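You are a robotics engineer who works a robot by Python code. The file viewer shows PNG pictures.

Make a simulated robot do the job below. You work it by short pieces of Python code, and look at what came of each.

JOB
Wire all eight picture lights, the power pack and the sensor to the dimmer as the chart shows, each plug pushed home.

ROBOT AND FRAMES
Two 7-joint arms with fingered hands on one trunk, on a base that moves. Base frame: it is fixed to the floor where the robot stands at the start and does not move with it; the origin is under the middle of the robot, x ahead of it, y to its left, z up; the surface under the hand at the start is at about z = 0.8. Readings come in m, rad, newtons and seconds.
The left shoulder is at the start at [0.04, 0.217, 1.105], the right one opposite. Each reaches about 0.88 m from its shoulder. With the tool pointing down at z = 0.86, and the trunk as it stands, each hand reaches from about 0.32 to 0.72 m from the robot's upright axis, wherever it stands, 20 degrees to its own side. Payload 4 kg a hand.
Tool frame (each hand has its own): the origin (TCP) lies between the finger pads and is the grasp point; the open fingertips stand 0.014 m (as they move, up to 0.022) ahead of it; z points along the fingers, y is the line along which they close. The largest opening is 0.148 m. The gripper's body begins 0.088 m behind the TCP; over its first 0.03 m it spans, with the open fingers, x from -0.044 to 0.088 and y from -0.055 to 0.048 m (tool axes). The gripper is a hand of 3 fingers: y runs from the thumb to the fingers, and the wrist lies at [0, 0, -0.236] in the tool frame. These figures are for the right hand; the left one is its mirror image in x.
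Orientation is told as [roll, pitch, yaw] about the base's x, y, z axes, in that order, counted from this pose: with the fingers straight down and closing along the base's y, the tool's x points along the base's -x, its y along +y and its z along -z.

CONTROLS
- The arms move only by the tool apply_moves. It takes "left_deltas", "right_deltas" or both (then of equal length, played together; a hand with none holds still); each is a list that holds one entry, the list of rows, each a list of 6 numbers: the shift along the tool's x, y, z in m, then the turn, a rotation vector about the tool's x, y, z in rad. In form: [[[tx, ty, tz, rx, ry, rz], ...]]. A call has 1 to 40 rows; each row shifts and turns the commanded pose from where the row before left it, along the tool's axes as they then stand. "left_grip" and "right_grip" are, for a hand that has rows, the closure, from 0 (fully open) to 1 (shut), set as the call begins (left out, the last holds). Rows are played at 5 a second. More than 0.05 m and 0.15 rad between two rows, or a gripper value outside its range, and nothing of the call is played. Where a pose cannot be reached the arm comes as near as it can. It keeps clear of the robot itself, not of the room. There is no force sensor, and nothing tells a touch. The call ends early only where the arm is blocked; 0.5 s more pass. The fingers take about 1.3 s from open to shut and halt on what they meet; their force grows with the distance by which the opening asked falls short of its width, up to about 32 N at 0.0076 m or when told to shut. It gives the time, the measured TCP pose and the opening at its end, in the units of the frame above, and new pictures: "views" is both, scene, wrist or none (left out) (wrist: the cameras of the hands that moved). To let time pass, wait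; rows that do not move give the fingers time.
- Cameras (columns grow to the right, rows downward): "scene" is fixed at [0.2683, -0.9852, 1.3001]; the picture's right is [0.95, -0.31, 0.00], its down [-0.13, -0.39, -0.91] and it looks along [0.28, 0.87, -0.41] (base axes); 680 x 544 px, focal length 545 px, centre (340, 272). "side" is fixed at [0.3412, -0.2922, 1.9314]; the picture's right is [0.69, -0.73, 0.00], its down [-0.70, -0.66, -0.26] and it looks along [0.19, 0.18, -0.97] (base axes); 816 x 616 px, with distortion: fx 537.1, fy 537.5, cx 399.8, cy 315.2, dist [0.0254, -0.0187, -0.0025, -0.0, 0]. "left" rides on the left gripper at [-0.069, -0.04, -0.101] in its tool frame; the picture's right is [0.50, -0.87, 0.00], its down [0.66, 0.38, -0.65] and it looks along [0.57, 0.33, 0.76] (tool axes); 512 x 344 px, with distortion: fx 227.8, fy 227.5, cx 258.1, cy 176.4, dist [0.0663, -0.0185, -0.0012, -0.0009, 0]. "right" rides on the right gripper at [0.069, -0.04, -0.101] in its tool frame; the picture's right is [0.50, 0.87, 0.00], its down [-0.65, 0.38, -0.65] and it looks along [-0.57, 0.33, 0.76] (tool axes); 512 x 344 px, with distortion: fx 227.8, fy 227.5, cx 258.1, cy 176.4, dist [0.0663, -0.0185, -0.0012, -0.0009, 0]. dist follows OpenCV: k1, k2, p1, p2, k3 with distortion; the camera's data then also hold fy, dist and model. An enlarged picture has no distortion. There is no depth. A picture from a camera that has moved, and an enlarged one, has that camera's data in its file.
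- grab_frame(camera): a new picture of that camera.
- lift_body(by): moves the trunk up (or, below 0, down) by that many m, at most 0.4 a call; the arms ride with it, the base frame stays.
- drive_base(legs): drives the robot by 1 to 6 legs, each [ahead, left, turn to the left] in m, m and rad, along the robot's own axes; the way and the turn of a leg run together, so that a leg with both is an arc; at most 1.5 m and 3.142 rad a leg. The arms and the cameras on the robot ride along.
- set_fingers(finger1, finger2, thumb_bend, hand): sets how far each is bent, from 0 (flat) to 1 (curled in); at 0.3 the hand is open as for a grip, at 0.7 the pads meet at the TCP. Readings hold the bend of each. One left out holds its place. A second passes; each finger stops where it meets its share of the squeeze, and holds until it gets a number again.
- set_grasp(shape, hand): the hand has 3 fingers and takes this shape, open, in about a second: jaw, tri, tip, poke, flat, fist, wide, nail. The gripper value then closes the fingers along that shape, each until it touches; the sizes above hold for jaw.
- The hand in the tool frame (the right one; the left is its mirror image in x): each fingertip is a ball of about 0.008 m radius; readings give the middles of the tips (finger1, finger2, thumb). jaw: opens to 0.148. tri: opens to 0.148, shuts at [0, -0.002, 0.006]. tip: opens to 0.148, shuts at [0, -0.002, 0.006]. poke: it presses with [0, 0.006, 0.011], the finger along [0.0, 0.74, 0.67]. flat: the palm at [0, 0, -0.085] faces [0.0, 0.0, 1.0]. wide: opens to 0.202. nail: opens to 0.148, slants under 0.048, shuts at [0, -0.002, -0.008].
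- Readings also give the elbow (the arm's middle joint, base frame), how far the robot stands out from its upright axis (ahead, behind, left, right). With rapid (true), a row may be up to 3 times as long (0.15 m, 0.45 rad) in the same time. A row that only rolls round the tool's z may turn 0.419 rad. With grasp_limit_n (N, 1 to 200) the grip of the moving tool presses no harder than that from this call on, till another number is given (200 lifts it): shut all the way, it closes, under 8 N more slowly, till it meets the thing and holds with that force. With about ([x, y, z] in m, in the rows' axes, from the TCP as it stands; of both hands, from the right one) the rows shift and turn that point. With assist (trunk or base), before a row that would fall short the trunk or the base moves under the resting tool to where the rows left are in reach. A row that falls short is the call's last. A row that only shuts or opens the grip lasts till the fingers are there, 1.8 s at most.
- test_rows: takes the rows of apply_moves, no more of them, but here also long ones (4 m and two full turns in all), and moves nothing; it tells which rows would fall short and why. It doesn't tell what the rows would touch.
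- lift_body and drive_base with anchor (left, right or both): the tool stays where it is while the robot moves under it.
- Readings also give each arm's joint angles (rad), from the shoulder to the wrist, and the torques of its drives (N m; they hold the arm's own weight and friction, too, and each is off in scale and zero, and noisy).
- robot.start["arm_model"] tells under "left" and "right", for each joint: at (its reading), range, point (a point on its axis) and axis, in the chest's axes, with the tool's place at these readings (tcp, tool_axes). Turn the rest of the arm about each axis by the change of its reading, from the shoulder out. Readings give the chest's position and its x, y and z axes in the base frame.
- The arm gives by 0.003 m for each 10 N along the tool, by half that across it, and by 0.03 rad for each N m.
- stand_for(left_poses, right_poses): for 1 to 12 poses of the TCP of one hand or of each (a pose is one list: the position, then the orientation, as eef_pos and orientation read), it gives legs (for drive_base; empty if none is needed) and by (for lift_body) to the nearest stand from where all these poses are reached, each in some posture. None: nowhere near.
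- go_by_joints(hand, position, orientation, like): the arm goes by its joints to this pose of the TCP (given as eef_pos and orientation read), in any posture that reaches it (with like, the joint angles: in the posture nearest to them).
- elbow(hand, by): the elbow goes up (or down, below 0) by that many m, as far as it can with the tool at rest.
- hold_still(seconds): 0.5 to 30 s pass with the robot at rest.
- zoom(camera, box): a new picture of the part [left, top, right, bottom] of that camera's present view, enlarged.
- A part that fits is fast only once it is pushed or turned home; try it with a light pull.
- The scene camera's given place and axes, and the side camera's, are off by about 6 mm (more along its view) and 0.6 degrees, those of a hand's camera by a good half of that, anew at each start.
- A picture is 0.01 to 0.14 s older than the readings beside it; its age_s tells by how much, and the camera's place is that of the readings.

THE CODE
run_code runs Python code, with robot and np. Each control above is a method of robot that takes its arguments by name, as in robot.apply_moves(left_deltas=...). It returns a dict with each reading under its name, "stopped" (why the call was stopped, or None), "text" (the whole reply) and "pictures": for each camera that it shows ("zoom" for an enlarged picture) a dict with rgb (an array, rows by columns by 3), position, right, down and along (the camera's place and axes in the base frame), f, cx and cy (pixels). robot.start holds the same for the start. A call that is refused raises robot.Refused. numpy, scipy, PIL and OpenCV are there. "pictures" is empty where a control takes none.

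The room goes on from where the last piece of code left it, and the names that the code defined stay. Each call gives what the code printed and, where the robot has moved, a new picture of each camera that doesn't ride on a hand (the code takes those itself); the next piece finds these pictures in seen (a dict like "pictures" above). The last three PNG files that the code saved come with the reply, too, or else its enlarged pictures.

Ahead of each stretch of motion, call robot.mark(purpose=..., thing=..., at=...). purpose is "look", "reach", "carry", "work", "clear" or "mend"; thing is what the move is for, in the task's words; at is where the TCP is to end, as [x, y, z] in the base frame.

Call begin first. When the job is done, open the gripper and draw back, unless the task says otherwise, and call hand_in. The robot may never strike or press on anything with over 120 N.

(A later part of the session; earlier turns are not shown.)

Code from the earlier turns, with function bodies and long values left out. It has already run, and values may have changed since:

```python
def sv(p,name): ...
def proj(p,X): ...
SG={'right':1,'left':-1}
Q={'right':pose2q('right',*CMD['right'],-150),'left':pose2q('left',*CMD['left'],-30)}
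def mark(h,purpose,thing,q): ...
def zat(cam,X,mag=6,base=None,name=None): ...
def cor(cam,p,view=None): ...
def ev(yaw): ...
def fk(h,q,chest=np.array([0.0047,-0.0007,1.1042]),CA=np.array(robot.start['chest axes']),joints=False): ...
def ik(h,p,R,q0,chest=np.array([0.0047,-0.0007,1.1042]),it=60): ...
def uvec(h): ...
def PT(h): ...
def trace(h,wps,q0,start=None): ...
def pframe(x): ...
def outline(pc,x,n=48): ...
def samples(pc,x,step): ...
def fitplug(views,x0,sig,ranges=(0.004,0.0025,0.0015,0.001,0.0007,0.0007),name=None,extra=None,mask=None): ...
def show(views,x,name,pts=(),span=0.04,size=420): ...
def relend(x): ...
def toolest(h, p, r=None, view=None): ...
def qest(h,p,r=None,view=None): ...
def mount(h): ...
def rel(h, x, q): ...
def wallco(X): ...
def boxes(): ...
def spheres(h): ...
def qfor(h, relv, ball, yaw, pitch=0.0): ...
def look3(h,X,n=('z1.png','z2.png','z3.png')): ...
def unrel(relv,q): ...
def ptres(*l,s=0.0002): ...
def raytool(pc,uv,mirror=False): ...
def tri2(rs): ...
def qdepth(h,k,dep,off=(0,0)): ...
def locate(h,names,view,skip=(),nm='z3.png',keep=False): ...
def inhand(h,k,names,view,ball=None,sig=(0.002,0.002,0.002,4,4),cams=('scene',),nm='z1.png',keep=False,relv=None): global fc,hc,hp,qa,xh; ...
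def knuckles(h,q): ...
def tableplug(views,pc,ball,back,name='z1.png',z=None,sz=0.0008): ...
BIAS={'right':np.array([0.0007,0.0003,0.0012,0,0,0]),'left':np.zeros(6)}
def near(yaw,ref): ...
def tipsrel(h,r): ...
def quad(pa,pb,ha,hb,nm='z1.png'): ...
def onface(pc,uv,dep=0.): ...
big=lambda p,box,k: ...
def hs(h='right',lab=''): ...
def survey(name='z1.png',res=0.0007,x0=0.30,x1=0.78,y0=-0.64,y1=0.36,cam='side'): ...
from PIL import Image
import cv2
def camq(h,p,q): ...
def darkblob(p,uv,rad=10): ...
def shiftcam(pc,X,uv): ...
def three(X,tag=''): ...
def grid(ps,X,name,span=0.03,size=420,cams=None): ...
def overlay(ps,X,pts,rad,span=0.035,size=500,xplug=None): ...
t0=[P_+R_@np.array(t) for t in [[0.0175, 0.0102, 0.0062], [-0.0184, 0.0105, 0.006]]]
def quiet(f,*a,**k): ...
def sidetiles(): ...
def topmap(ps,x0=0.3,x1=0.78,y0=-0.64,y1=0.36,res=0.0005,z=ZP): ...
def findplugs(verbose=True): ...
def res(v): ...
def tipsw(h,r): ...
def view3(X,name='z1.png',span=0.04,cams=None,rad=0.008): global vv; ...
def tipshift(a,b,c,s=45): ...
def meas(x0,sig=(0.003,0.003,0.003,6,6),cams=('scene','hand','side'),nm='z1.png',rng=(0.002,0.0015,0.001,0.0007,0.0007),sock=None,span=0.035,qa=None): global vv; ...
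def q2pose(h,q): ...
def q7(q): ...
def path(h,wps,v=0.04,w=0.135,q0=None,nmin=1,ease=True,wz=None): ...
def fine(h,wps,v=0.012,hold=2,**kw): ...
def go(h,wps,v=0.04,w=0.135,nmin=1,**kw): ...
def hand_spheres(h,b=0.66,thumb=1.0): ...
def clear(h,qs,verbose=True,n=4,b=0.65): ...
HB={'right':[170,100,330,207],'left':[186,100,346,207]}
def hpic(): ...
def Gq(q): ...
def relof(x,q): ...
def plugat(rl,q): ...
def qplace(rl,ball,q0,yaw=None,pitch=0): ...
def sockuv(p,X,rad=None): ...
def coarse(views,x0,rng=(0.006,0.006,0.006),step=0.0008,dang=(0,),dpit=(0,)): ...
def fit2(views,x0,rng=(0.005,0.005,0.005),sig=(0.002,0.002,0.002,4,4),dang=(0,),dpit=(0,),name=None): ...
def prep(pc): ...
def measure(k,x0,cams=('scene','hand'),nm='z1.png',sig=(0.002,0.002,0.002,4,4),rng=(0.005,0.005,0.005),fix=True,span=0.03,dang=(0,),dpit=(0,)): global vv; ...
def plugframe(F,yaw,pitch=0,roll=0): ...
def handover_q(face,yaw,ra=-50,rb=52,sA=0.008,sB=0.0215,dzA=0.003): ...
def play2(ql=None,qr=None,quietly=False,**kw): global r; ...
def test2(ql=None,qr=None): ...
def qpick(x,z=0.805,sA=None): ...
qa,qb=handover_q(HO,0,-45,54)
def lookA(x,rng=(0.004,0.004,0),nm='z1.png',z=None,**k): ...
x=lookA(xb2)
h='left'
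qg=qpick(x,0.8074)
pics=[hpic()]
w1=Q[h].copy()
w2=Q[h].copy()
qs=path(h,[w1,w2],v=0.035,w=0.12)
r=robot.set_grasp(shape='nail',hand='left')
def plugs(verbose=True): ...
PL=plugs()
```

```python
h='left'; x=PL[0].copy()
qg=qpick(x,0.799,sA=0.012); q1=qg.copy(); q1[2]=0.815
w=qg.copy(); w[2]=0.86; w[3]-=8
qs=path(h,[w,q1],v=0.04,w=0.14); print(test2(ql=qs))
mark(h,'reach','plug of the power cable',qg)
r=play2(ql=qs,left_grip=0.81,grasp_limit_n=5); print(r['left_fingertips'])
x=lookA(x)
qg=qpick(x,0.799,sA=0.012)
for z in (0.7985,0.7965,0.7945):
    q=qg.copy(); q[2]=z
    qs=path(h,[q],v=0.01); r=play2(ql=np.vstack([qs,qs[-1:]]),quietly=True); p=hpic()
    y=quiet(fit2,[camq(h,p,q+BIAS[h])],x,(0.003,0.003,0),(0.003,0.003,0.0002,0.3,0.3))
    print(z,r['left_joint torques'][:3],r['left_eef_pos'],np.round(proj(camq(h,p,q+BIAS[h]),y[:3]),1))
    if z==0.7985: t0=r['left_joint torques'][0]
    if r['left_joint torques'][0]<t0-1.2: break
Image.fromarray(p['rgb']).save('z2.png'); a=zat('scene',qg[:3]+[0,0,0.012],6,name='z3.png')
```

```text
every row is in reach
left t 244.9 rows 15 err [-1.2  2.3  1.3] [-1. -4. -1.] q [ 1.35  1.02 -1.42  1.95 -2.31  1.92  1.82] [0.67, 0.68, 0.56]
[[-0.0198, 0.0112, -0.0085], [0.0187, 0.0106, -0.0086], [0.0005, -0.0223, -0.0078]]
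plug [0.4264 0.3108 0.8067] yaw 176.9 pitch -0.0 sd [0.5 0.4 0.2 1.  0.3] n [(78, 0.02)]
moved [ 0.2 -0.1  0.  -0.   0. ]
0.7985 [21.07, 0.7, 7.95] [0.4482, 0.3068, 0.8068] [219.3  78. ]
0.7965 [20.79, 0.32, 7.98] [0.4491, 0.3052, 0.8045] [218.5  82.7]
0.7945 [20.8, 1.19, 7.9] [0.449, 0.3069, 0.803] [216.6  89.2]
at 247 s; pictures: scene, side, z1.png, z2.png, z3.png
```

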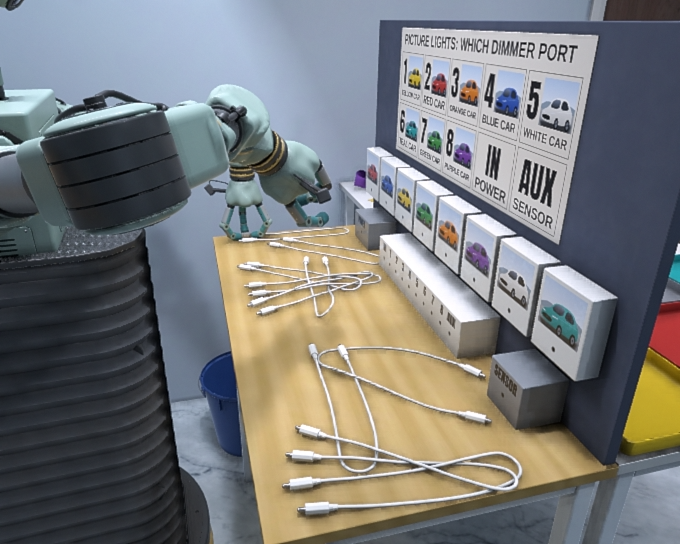

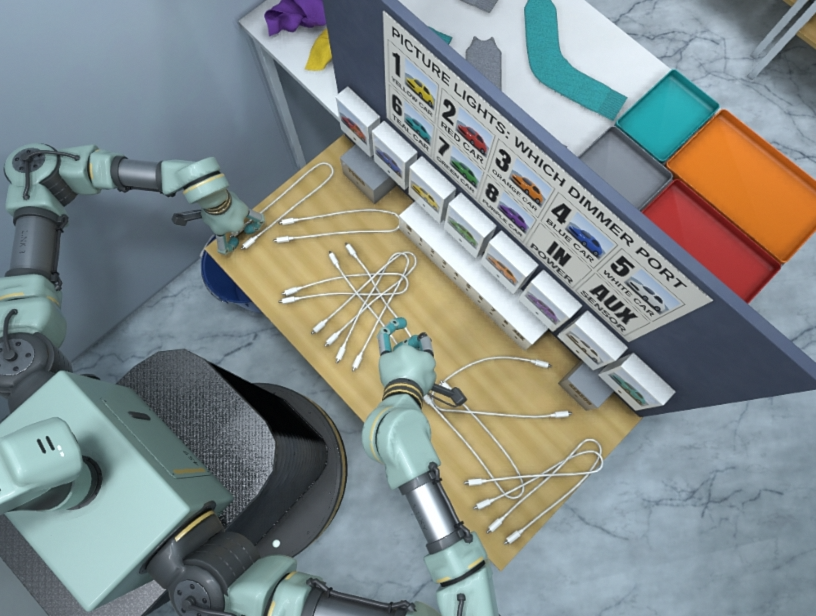

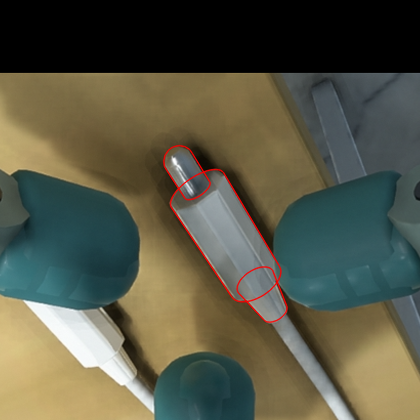

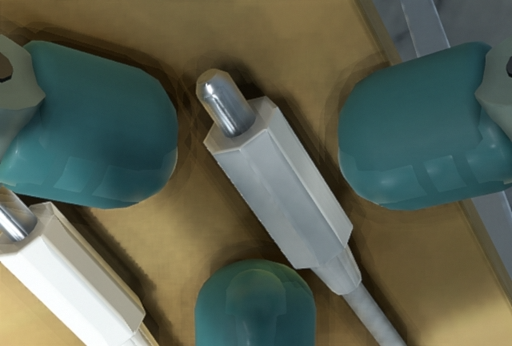

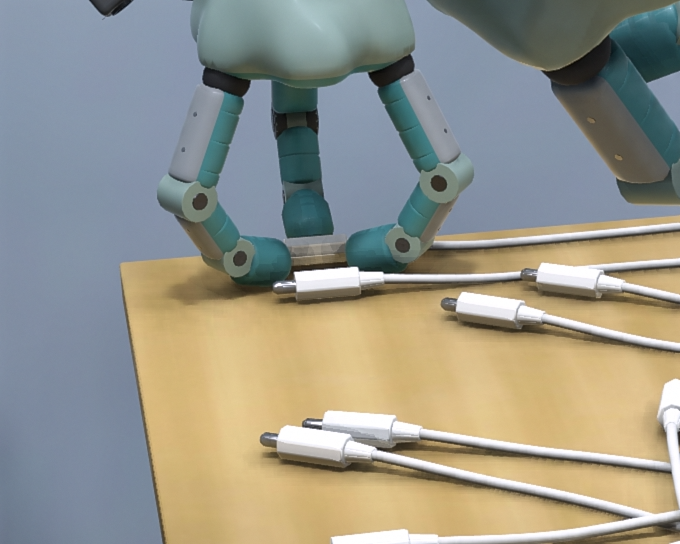

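```python
for z in (0.793,0.7915,0.790):
    q=qg.copy(); q[2]=z
    r=play2(ql=[q,q],quietly=True); p=hpic()
    y=quiet(fit2,[camq(h,p,q+BIAS[h])],x,(0.003,0.003,0),(0.003,0.003,0.0002,0.3,0.3))
    print(z,r['left_joint torques'][:3],r['left_eef_pos'],np.round(proj(camq(h,p,q+BIAS[h]),y[:3]),1),r['left_fingertips'])
    if r['left_joint torques'][0]<20.9-0.9: break
Image.fromarray(p['rgb']).save('z2.png')
```

```text
0.793 [20.74, 0.47, 7.9] [0.4481, 0.307, 0.8018] [215.7  97.1] [[-0.0198, 0.0112, -0.0085], [0.0187, 0.0106, -0.0086], [0.0005, -0.0223, -0.0078]]
0.7915 [20.09, 1.04, 7.24] [0.4488, 0.3068, 0.8] [215.5 100.5] [[-0.0198, 0.0112, -0.0085], [0.0187, 0.0106, -0.0086], [0.0005, -0.0223, -0.0078]]
0.79 [19.17, 0.01, 6.05] [0.4485, 0.3065, 0.7995] [217.3 101.9] [[-0.0192, 0.0109, -0.0079], [0.0187, 0.0106, -0.0086], [0.0005, -0.0223, -0.0078]]
at 249 s; pictures: scene, side, z2.png
```

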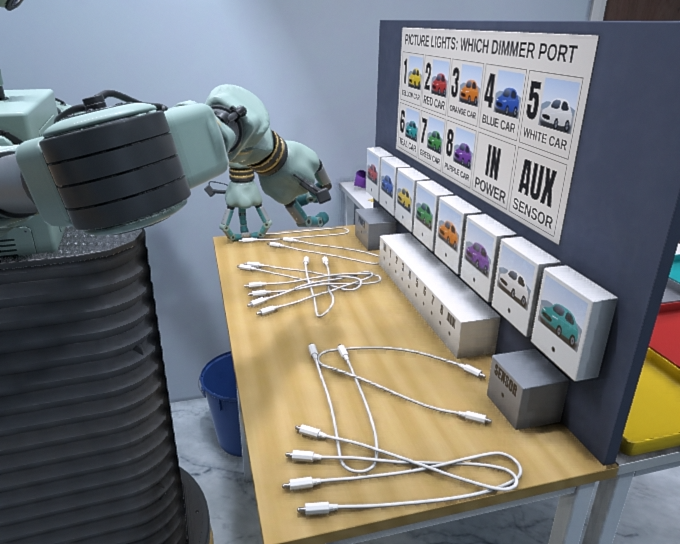

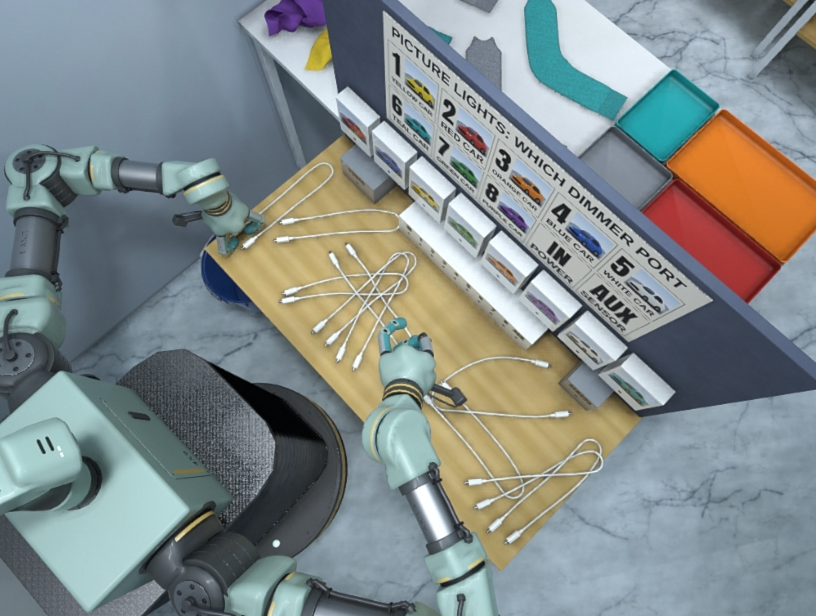

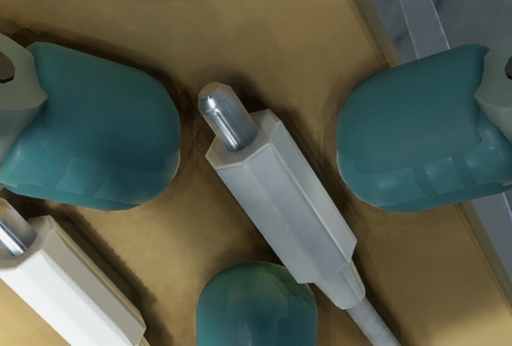

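```python
qg[2]=0.7926
r=play2(ql=[qg],quietly=True); pics=[hpic()]
r=play2(ql=[qg],left_grip=1.0,grasp_limit_n=5); print(r['left_fingertips'],r['left_joint torques'][:3])
pics.append(hpic()); sc=[zat('scene',qg[:3]+[0,0,0.02],6)['rgb']]
mark(h,'carry','plug of the power cable',qa)
r=play2(ql=[qg+[0,0,d,0,0,0,0] for d in (0.008,0.016,0.024)]); print(r['left_fingertips'])
pics.append(hpic()); Image.fromarray(np.hstack([p['rgb'] for p in pics])).save('z1.png')
sc.append(zat('scene',qg[:3]+[0,0,0.02],6)['rgb']); Image.fromarray(np.hstack([cv2.resize(s[170:370,170:470],None,fx=2.5,fy=2.5,interpolation=cv2.INTER_CUBIC) for s in sc])).save('z2.png')
```

```text
left t 251.3 rows 1 err [-0.   1.8  0.7] [-1. -4. -0.] q [ 1.3   1.01 -1.42  1.94 -2.33  1.88  1.84] [0.71, 0.72, 0.59]
[[-0.0129, 0.008, -0.0092], [0.0119, 0.0076, -0.0093], [0.0002, -0.016, -0.0079]] [21.53, 0.88, 7.89]
left t 252.5 rows 3 err [1.4 1.  2.3] [-1. -4. -0.] q [ 1.35  1.01 -1.41  1.95 -2.31  1.93  1.82] [0.72, 0.72, 0.59]
[[-0.0133, 0.007, -0.0091], [0.0129, 0.0076, -0.0087], [0.0002, -0.016, -0.0079]]
at 252 s; pictures: scene, side, z1.png, z2.png
```

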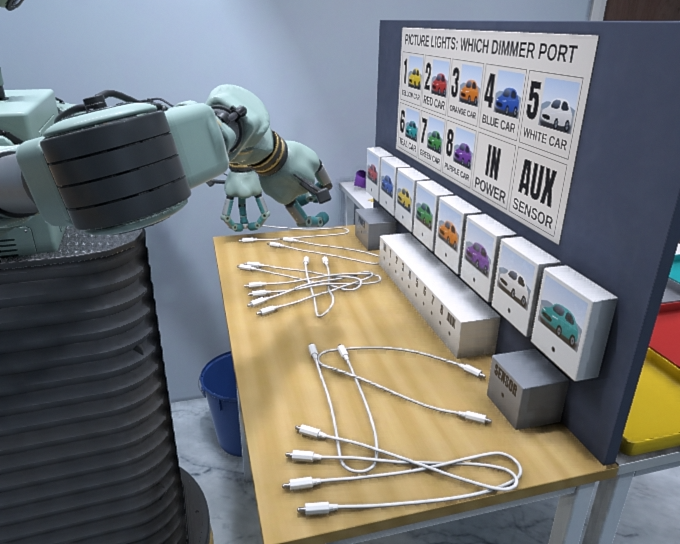

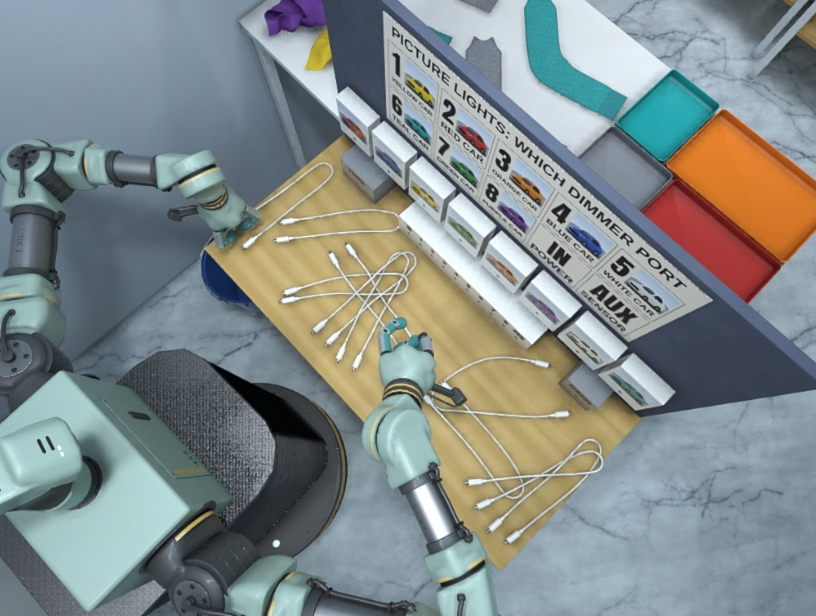

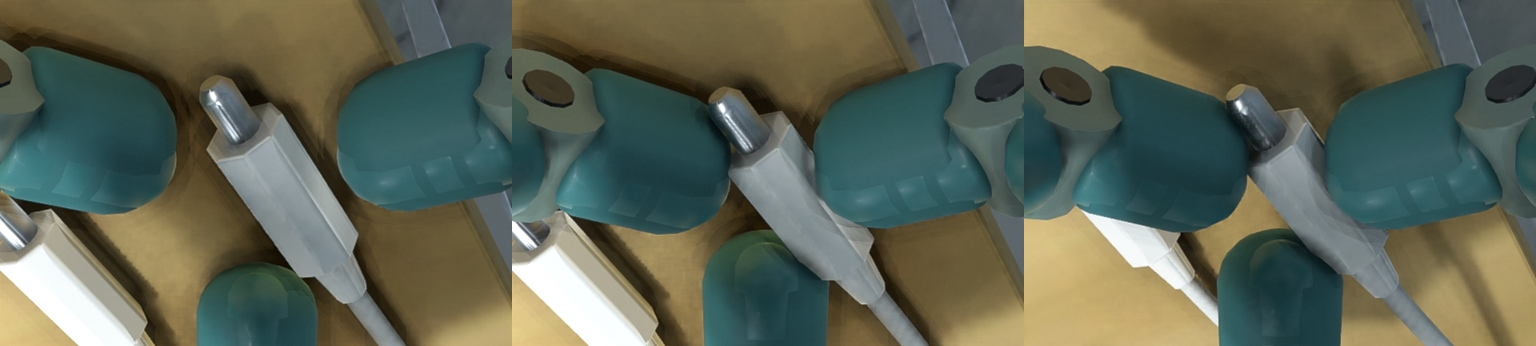

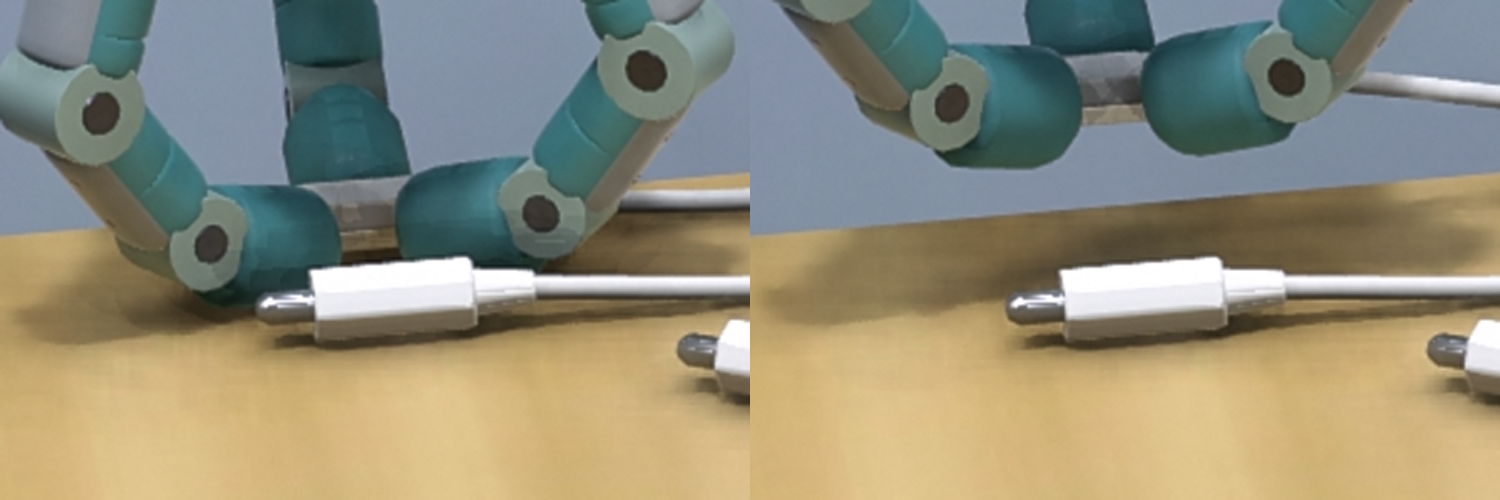

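```python
import inspect, time
for c,nm in (('scene','z1.png'),('side','z2.png'),('left','z3.png')):
    p=robot.grab_frame(camera=c)['pictures'][c]
    im=Image.fromarray(p['rgb']); im=im.resize((im.width*2,im.height*2),Image.LANCZOS); im.save(nm)
```

```text
at 252 s; pictures: z1.png, z2.png, z3.png
```

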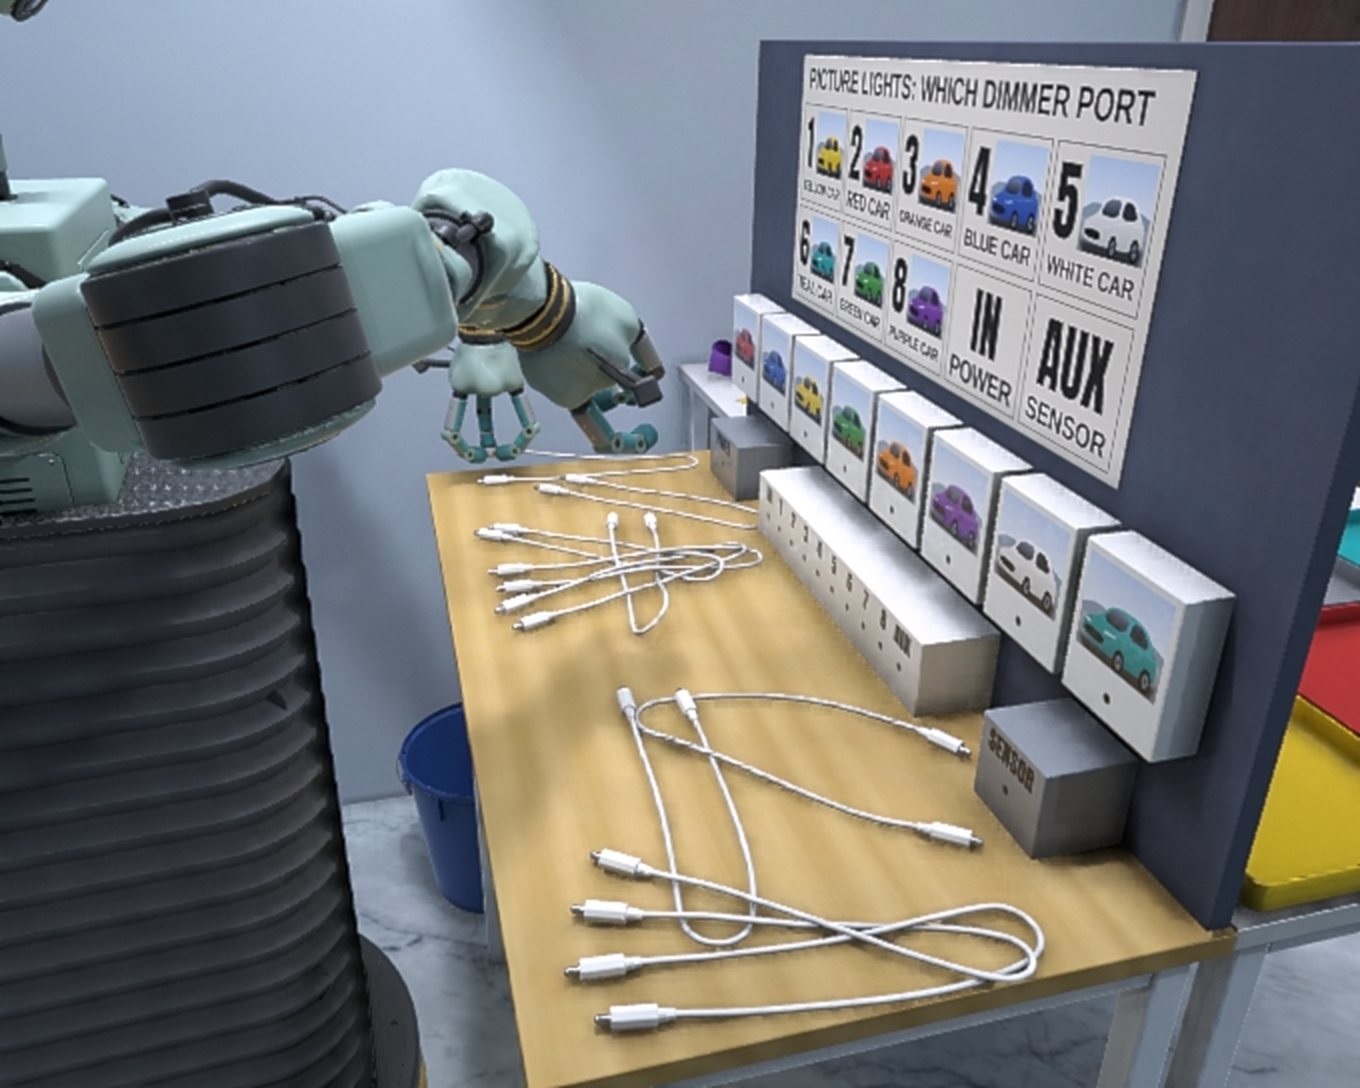

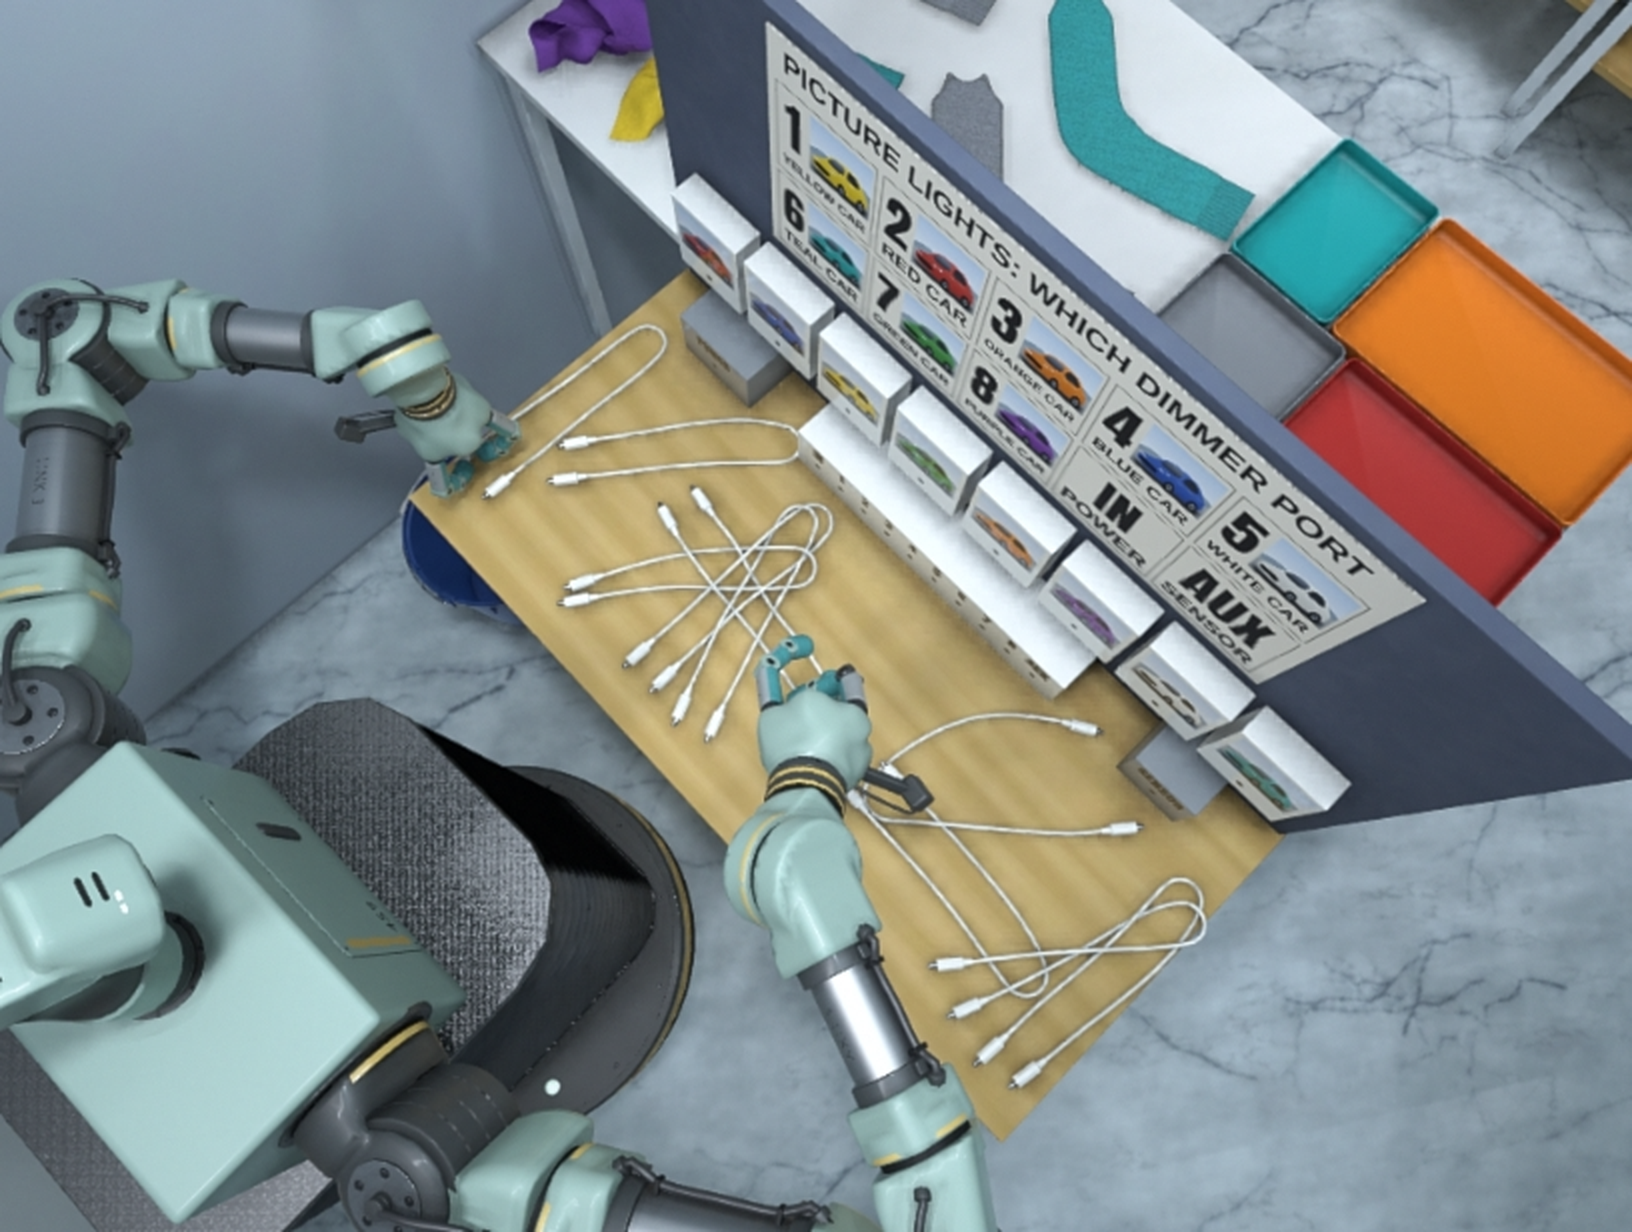

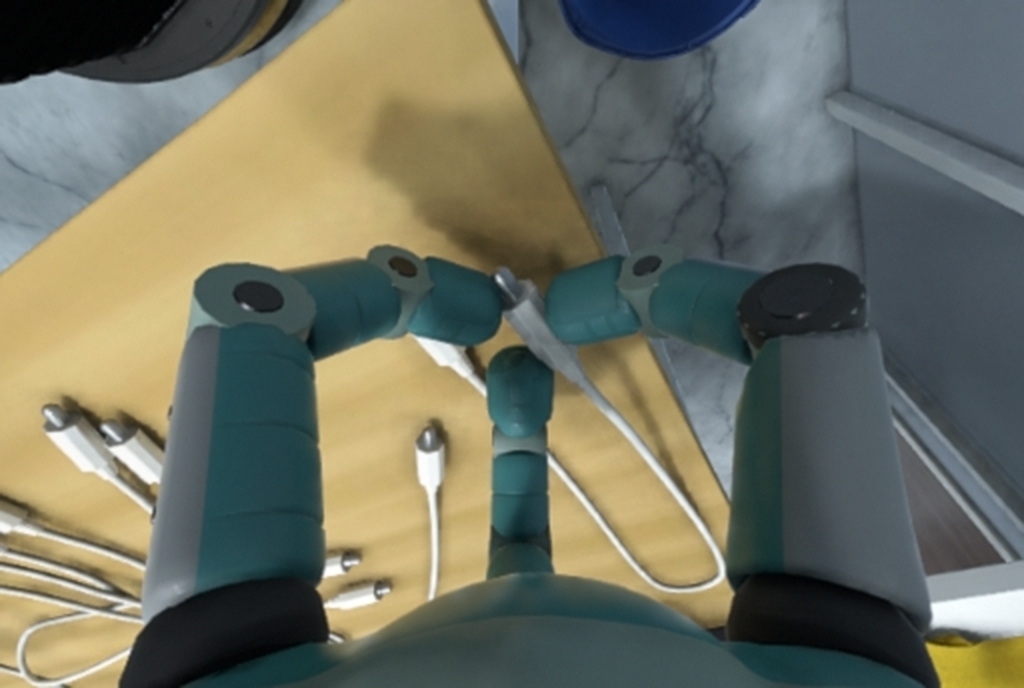

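```python
h='left'
qa_=Q['left']+BIAS['left']; P_,R_=q2pose('left',qa_)
x0=np.r_[P_+R_@np.array([-0.0188,-0.004,-0.007]),177,0]
print(x0)
Xc=x0[:3]-0.015*ev(177)
vv=[camq('left',zat('left',Xc,3),qa_),cor('scene',zat('scene',Xc,6)),cor('side',zat('side',Xc,6))]
x=fit2(vv,x0,(0.004,0.004,0.004),(0.002,0.002,0.002,4,4),dang=(-4,0,4),dpit=(-5,0,5)); show(vv,x,'z1.png',span=0.035,size=520)
print(relof(x,qa_))
```

```text
[  0.4264   0.3104   0.8316 177.       0.    ]
plug [0.4308 0.3099 0.8288] yaw 182.0 pitch 0.1 sd [0.5 0.5 0.9 1.3 2. ] n [(32, 0.12), (4, 0.21), (15, 0.2)]
(array([-0.0143, -0.0037, -0.0042]), array([-0.9959,  0.0904,  0.0011]))
at 252 s; pictures: z1.png
```

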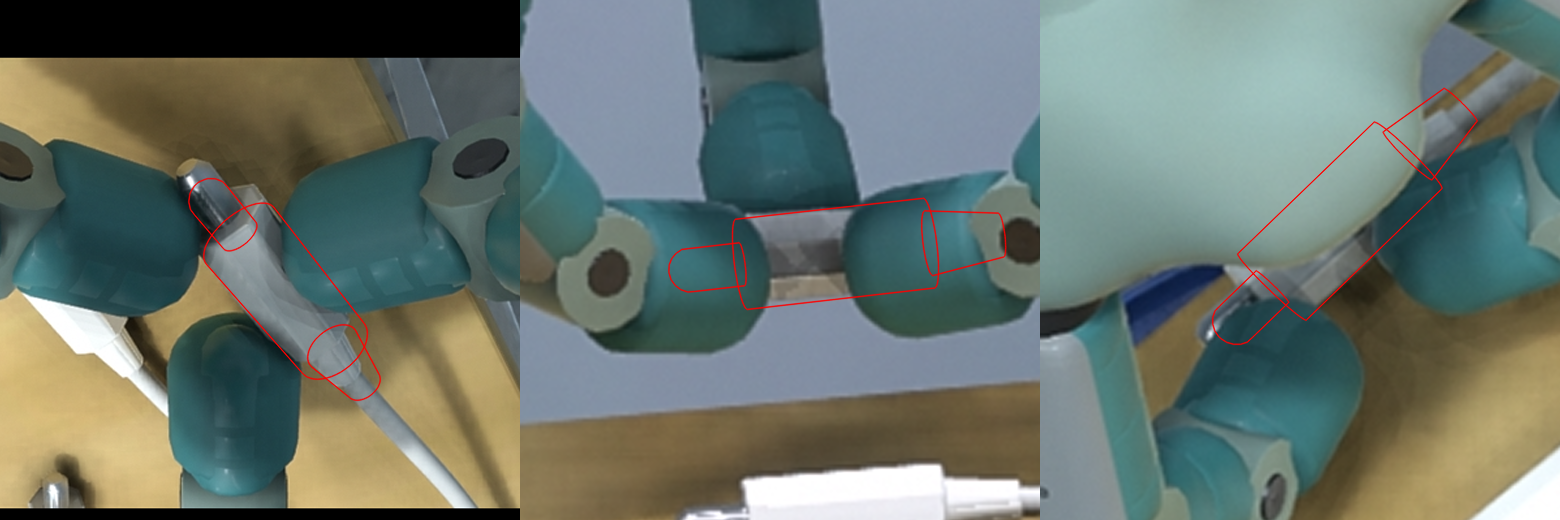

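```python
m=mount('left'); print(m)
pf=robot.grab_frame(camera='left')['pictures']['left']
K=np.array([[227.8,0,258.1],[0,227.5,176.4],[0,0,1]]); D=np.array([0.0663,-0.0185,-0.0012,-0.0009,0])
def ray(u,v):
    n=cv2.undistortPoints(np.array([[[u,v]]],float),K,D)[0,0]; return n[0]*m['right']+n[1]*m['down']+m['along']
for nm,u_,pts in (('near',np.array([-0.866,0.5,0]),[(404,266),(258,296)]),('thumb',np.array([0,-1.,0]),[(646,264),(797,293)])):
    nrm=np.cross([0,0,1.],u_); nrm*=np.sign(nrm@m['position'])
    for (u,v) in pts:
        d=ray(u/2,v/2); t=(0.0105-nrm@m['position'])/(nrm@d); X=m['position']+t*d; print(nm,'radial',round(X@u_,4),'z',round(X[2],4))
print(r['left_fingertips'],r['left_bend'],r['right_fingertips'],r['right_bend'])
print(PT('left'),PT('right'),SG)
print(r['text'])
```

```text
{'position': array([-0.0693, -0.04  , -0.1006]), 'right': array([ 0.5  , -0.866,  0.   ]), 'down': array([ 0.6548,  0.378 , -0.6545]), 'along': array([0.5668, 0.3272, 0.7561])}
near radial 0.0354 z -0.0091
near radial 0.0553 z -0.0363
thumb radial 0.0391 z -0.0114
thumb radial 0.0583 z -0.0377
[[-0.0133, 0.007, -0.0091], [0.0129, 0.0076, -0.0087], [0.0002, -0.016, -0.0079]] [0.72, 0.72, 0.59] [[0.0194, 0.0106, 0.0066], [-0.0185, 0.0111, 0.0063], [0.0001, 0.028, -0.0377]] [0.62, 0.62, 0.99]
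[0.     0.0072 0.006 ] [0.     0.0072 0.006 ] {'right': 1, 'left': -1}
time_s: 252.5
left_eef_pos: [0.4496, 0.3057, 0.8249]
left_orientation: [0.001, -0.004, 3.087]
left_finger_gap: 0.0159
left_shape: nail
left_bend: [0.72, 0.72, 0.59]
left_fingertips: [[-0.0133, 0.007, -0.0091], [0.0129, 0.0076, -0.0087], [0.0002, -0.016, -0.0079]]
left_joint angles: [1.353, 1.012, -1.414, 1.946, -2.313, 1.93, 1.817]
left_joint torques: [22.05, 0.03, 7.73, 2.02, 0.07, 0.26, 0.12]
left_elbow: [0.2524, 0.5104, 1.0632]
right_eef_pos: [0.5103, -0.1652, 1.0298]
right_orientation: [-0.702, -0.609, 1.572]
right_finger_gap: 0.0363
right_shape: fingers
right_bend: [0.62, 0.62, 0.99]
right_fingertips: [[0.0194, 0.0106, 0.0066], [-0.0185, 0.0111, 0.0063], [0.0001, 0.028, -0.0377]]
right_joint angles: [2.04, 1.047, -1.868, 2.304, -2.243, 0.965, 1.471]
right_joint torques: [12.22, -4.1, 5.56, -1.84, -0.29, -0.52, 0.03]
right_elbow: [0.2296, -0.5202, 1.19]
left joints allow a turn about the tool's z of: [5.061, -1.571]
trunk travel left (down, up): [-0.276, 0.23]
robot x, y, heading: [-0.0009, 0.002, -0.003]
stands out: [0.518, 0.276, 0.582, 0.587]
chest position: [0.0031, 0.0004, 1.1038]
chest axes: [[1.0, 0.0, -0.0039], [0.0, 1.0, -0.0001], [0.0039, 0.0001, 1.0]]
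at 252 s; pictures: none, as the robot has not moved
```

```python
def nail_spheres(h,dr=0.0):
    m=mount(h); sp=[('cam',m['position']-0.015*m['along'],0.023),('palm',np.array([0,0,-0.11]),0.05),('neck',np.array([0,0,-0.17]),0.045),('wrist',np.array([0,0,-0.236]),0.062)]
    for nm,u in (('nr',np.array([0.866*SG[h],0.5,0])),('fr',np.array([-0.866*SG[h],0.5,0])),('th',np.array([0,-1.,0]))):
        pts=[u*(0.0155+dr)+[0,0,-0.008],u*(0.037+dr)+[0,0,-0.010],u*(0.057+dr*0.7)+[0,0,-0.037],u*0.042+[0,0,-0.095]]
        sp.append((nm+'T',pts[0],0.008))
        for i,(a,c) in enumerate(zip(pts[:-1],pts[1:])):
            for t in (0.33,0.67,1.0): sp.append((nm+str(i),a+(c-a)*t,0.0095 if i==0 else 0.011))
    return sp
def pinch_spheres(h,b):
    dr=(0.66-b)*0.175; sp=hand_spheres(h,b)
    for s in (1,-1): sp.append(('fT%d'%s,np.array([s*0.866,0.5,0])*(0.0155+dr)+[0,0,0.006],0.008))
    return sp
def hh(qa,qb,dr=0.0,b=0.66,n=4,verbose=True):
    best={}
    for a_,b_ in zip(np.atleast_2d(qa),np.atleast_2d(qb)):
        Pa,Ra=q2pose('left',a_); Pb,Rb=q2pose('right',b_)
        A=nail_spheres('left',dr); B=pinch_spheres('right',b)
        XA=np.array([Pa+Ra@c for _,c,_ in A]); XB=np.array([Pb+Rb@c for _,c,_ in B])
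        Dm=np.linalg.norm(XA[:,None]-XB[None],axis=2)-np.array([s[2] for s in A])[:,None]-np.array([s[2] for s in B])[None]
        for i,j in zip(*np.where(Dm<0.03)):
            k=(A[i][0],B[j][0]); best[k]=min(best.get(k,9),Dm[i,j])
    o=sorted(best.items(),key=lambda t:t[1])[:n]
    if verbose: print([(k,round(d*1000,1)) for k,d in o])
    return o[0][1] if o else 0.03
RLA=(np.array([-0.0188,-0.0042,-0.006]),np.array([-1.,0,0]))
def hq(face,yaw=0,ra=-45,rb=54,sB=0.022,rl=None,tb=40):
    rl=RLA if rl is None else rl
    qa=np.r_[0,0,0,yaw+90,ra,0,0]; P_,R_=q2pose('left',qa); qa[:3]=face+0.0068*ev(yaw)-(P_+R_@rl[0])
    qb=np.r_[face-sB*ev(yaw),yaw+360,tb,rb,180]
    return qa,qb
for ra,rb in ((-45,54),(-45,45),(-45,60),(-40,50)):
  for sB in (0.018,0.020,0.022):
    qa,qb=hq(np.array([0.56,0.04,0.98]),0,ra,rb,sB); print(ra,rb,sB,end=' '); hh(qa,qb)
qa,qb=hq(np.array([0.56,0.04,0.98]))
print(qa,qb,q2pose('left',qa)[1].round(2),q2pose('right',qb)[1].round(2))
```

```text
-45 54 0.018 []
-45 54 0.02 []
-45 54 0.022 []
-45 45 0.018 []
-45 45 0.02 []
-45 45 0.022 []
-45 60 0.018 []
-45 60 0.02 []
-45 60 0.022 []
-40 50 0.018 []
-40 50 0.02 []
-40 50 0.022 []
[  0   0   0  90 -45   0   0] [  0.538   0.04    0.98  360.     40.     54.    180.   ] [[-1.    0.   -0.  ]
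 [ 0.    0.71 -0.71]
 [ 0.   -0.71 -0.71]] [[-0.   -0.77  0.64]
 [-0.59  0.52  0.62]
 [-0.81 -0.38 -0.45]]
at 252 s; pictures: none, as the robot has not moved
```

```python
def hq(face,yaw=0,ra=-45,rb=54,sB=0.022,rl=None,tb=40):
    rl=RLA if rl is None else rl
    qa=np.array([0,0,0,yaw+90,ra,0,0],float); P_,R_=q2pose('left',qa); qa[:3]=face+0.0068*ev(yaw)-(P_+R_@rl[0])
    qb=np.r_[face-sB*ev(yaw),yaw+360,tb,rb,180]
    return qa,qb
for ra,rb in ((-45,54),(-45,45),(-45,60),(-45,36)):
  for sB in (0.018,0.020,0.022):
    qa,qb=hq(np.array([0.56,0.04,0.98]),0,ra,rb,sB); print(ra,rb,sB,end=' '); hh(qa,qb)
for y in (0.12,0.08,0.04,0.0):
  for x_ in (0.55,0.58):
    qa,qb=hq(np.array([x_,y,0.98]))
    ql=path('left',[np.r_[0.46,0.285,0.90,250,0,0,0],np.r_[0.52,0.2,0.98,170,-10,0,0],qa])
    qr=path('right',[qb+np.r_[-0.04,-0.03,0.03,0,0,0,0]])
    print(x_,y,len(ql),test2(ql,qr))
```

```text
-45 54 0.018 [(('thT', 'fT-1'), np.float64(0.1)), (('frT', 'fT-1'), np.float64(3.1)), (('frT', 'fT1'), np.float64(3.2)), (('th0', 'fT-1'), np.float64(3.3))]
-45 54 0.02 [(('thT', 'fT-1'), np.float64(1.0)), (('frT', 'fT-1'), np.float64(2.5)), (('frT', 'fT1'), np.float64(2.6)), (('th0', 'fT-1'), np.float64(4.0))]
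-45 54 0.022 [(('frT', 'fT-1'), np.float64(2.0)), (('thT', 'fT-1'), np.float64(2.1)), (('frT', 'fT1'), np.float64(2.2)), (('fr0', 'fT-1'), np.float64(4.7))]
-45 45 0.018 [(('th1', 'thumbk'), np.float64(-0.4)), (('thT', 'fT-1'), np.float64(1.5)), (('frT', 'fT-1'), np.float64(1.7)), (('th0', 'thumbk'), np.float64(3.4))]
-45 45 0.02 [(('th1', 'thumbk'), np.float64(0.6)), (('frT', 'fT-1'), np.float64(1.0)), (('thT', 'fT-1'), np.float64(2.4)), (('frT', 'fT1'), np.float64(3.9))]
-45 45 0.022 [(('frT', 'fT-1'), np.float64(0.6)), (('th1', 'thumbk'), np.float64(1.7)), (('fr0', 'fT-1'), np.float64(3.2)), (('thT', 'fT-1'), np.float64(3.4))]
-45 60 0.018 [(('thT', 'fT-1'), np.float64(-0.8)), (('th0', 'fT-1'), np.float64(2.1)), (('frT', 'fT1'), np.float64(2.3)), (('frT', 'fT-1'), np.float64(4.0))]
-45 60 0.02 [(('thT', 'fT-1'), np.float64(0.1)), (('frT', 'fT1'), np.float64(1.7)), (('th0', 'fT-1'), np.float64(2.8)), (('frT', 'fT-1'), np.float64(3.4))]
-45 60 0.022 [(('frT', 'fT1'), np.float64(1.2)), (('thT', 'fT-1'), np.float64(1.3)), (('frT', 'fT-1'), np.float64(2.9)), (('th0', 'fT-1'), np.float64(3.7))]
-45 36 0.018 [(('th1', 'thumbk'), np.float64(-4.5)), (('frT', 'fT-1'), np.float64(0.3)), (('thT', 'fT-1'), np.float64(2.9)), (('th0', 'thumbk'), np.float64(2.9))]
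-45 36 0.02 [(('th1', 'thumbk'), np.float64(-3.4)), (('frT', 'fT-1'), np.float64(-0.5)), (('fr0', 'fT-1'), np.float64(2.6)), (('thT', 'fT-1'), np.float64(3.6))]
-45 36 0.022 [(('th1', 'thumbk'), np.float64(-2.0)), (('frT', 'fT-1'), np.float64(-1.0)), (('fr0', 'fT-1'), np.float64(1.6)), (('thT', 'fT-1'), np.float64(4.6))]
0.55 0.12 25 right hand would fall short: row 7, 8 (row 7: joint 5 at its end (1 is at the shoulder); short by 0.012 m and 0.017 rad; another posture of the arm reaches the last pose; with assist the robot looks for a place from which the rows are in reach)
0.58 0.12 25 right hand would fall short: row 8 (row 8: joint 5 at its end (1 is at the shoulder); short by 0.006 m and 0.0 rad; another posture of the arm reaches the last pose; with assist the robot looks for a place from which the rows are in reach)
0.55 0.08 25 right hand would fall short: row 7 (row 7: joint 5 at its end (1 is at the shoulder); short by 0.012 m and 0.017 rad; another posture of the arm reaches the last pose; with assist the robot looks for a place from which the rows are in reach)
0.58 0.08 25 every row is in reach
0.55 0.04 25 every row is in reach
0.58 0.04 25 every row is in reach
0.55 0.0 25 every row is in reach
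0.58 0.0 25 every row is in reach
at 252 s; pictures: scene, side
```

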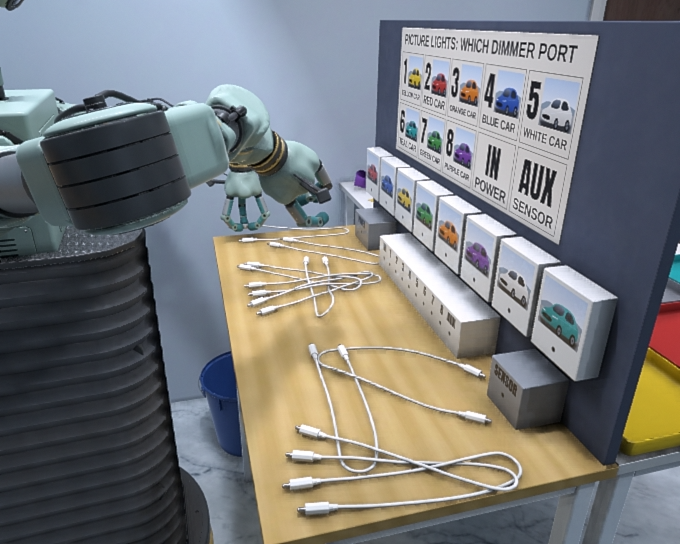

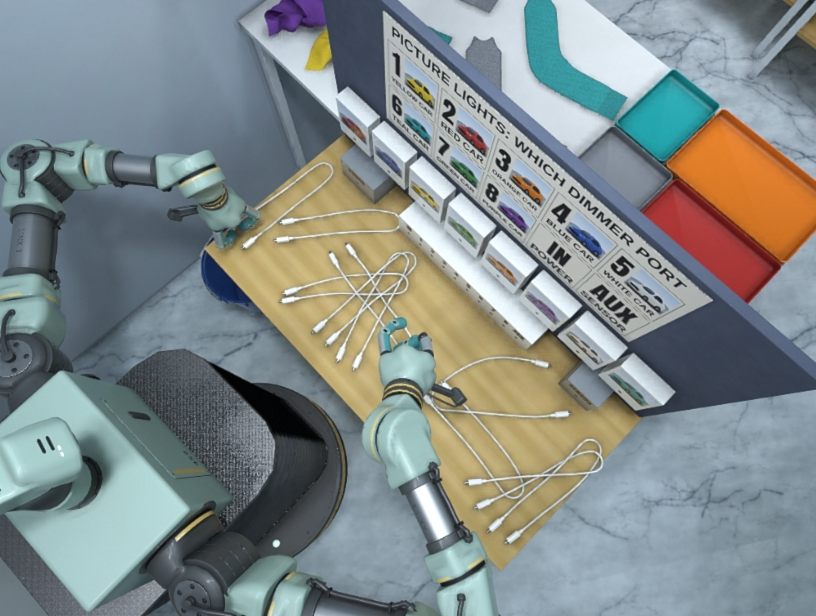

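```python
HO=np.array([0.57,0.04,0.98]); qa,qb=hq(HO)
mark('left','carry','cable plug for dimmer IN',qa)
ql=path('left',[np.r_[0.455,0.29,0.88,258,0,0,0],np.r_[0.51,0.21,0.97,180,-10,0,0]],v=0.03,w=0.12)
r=play2(ql); print(r['left_fingertips'])
def inhand(nm='z1.png',fit=False):
    qa_=Q['left']+BIAS['left']; P_,R_=q2pose('left',qa_)
    p=camq('left',zat('left',P_+R_@np.array([-0.002,-0.004,-0.006]),3),qa_); x=plugat(RLA,qa_); x[4]=-x[4]
    show([p],x,nm,span=0.035,size=520); return p
inhand();
```

```text
left t 256.0 rows 15 err [0.9 2.2 2.3] [-4.  3.  0.] q [ 1.82  0.75 -1.57  1.83 -2.14  1.96  0.44] [0.72, 0.72, 0.59]
[[-0.0121, 0.0079, -0.0088], [0.0129, 0.0076, -0.0087], [0.0002, -0.016, -0.0079]]
at 256 s; pictures: scene, side, z1.png
```

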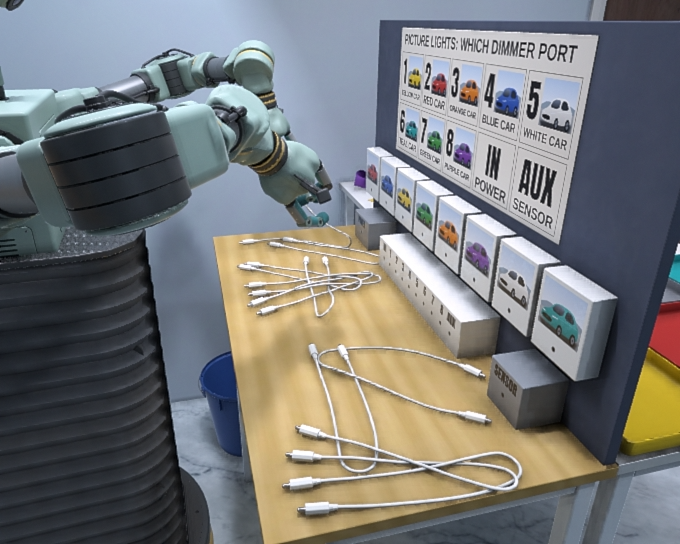

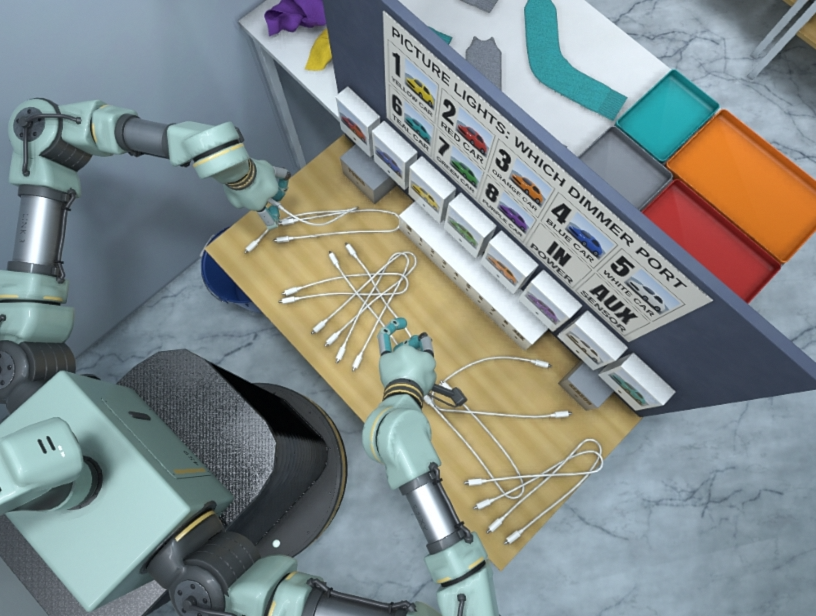

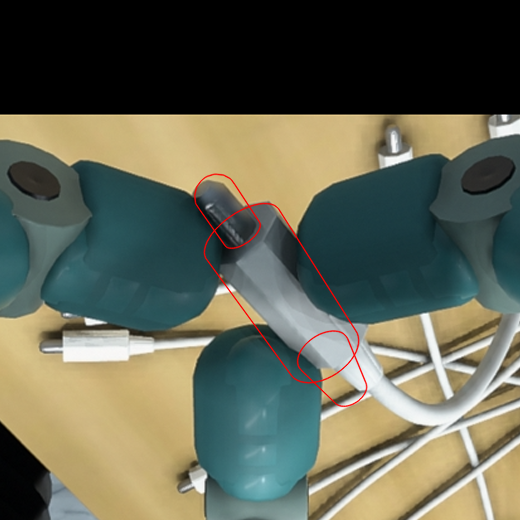

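```python
def tool_view(hh_,X,mag=3,name=None):
    """enlarged hand-camera picture expressed in that hand's tool frame"""
    q_=Q[hh_]+BIAS[hh_]; P_,R_=q2pose(hh_,q_); p=camq(hh_,zat(hh_,P_+R_@np.array(X),mag),q_)
    o=dict(p); o['position']=R_.T@(p['position']-P_)
    for k in ('right','down','along'): o[k]=R_.T@p[k]
    if name: sv(p,name)
    return o
tv=tool_view('left',[-0.002,-0.004,-0.006],4,'z1.png')
print(tv['rgb'].shape,tv['f'],tv['cx'],tv['cy'])
qa_=Q['left']+BIAS['left']; P_,R_=q2pose('left',qa_)
zat('side',P_,6,name='z2.png');
```

```text
(346, 512, 3) 906.5 252.1 180.1
at 256 s; pictures: z1.png, z2.png
```

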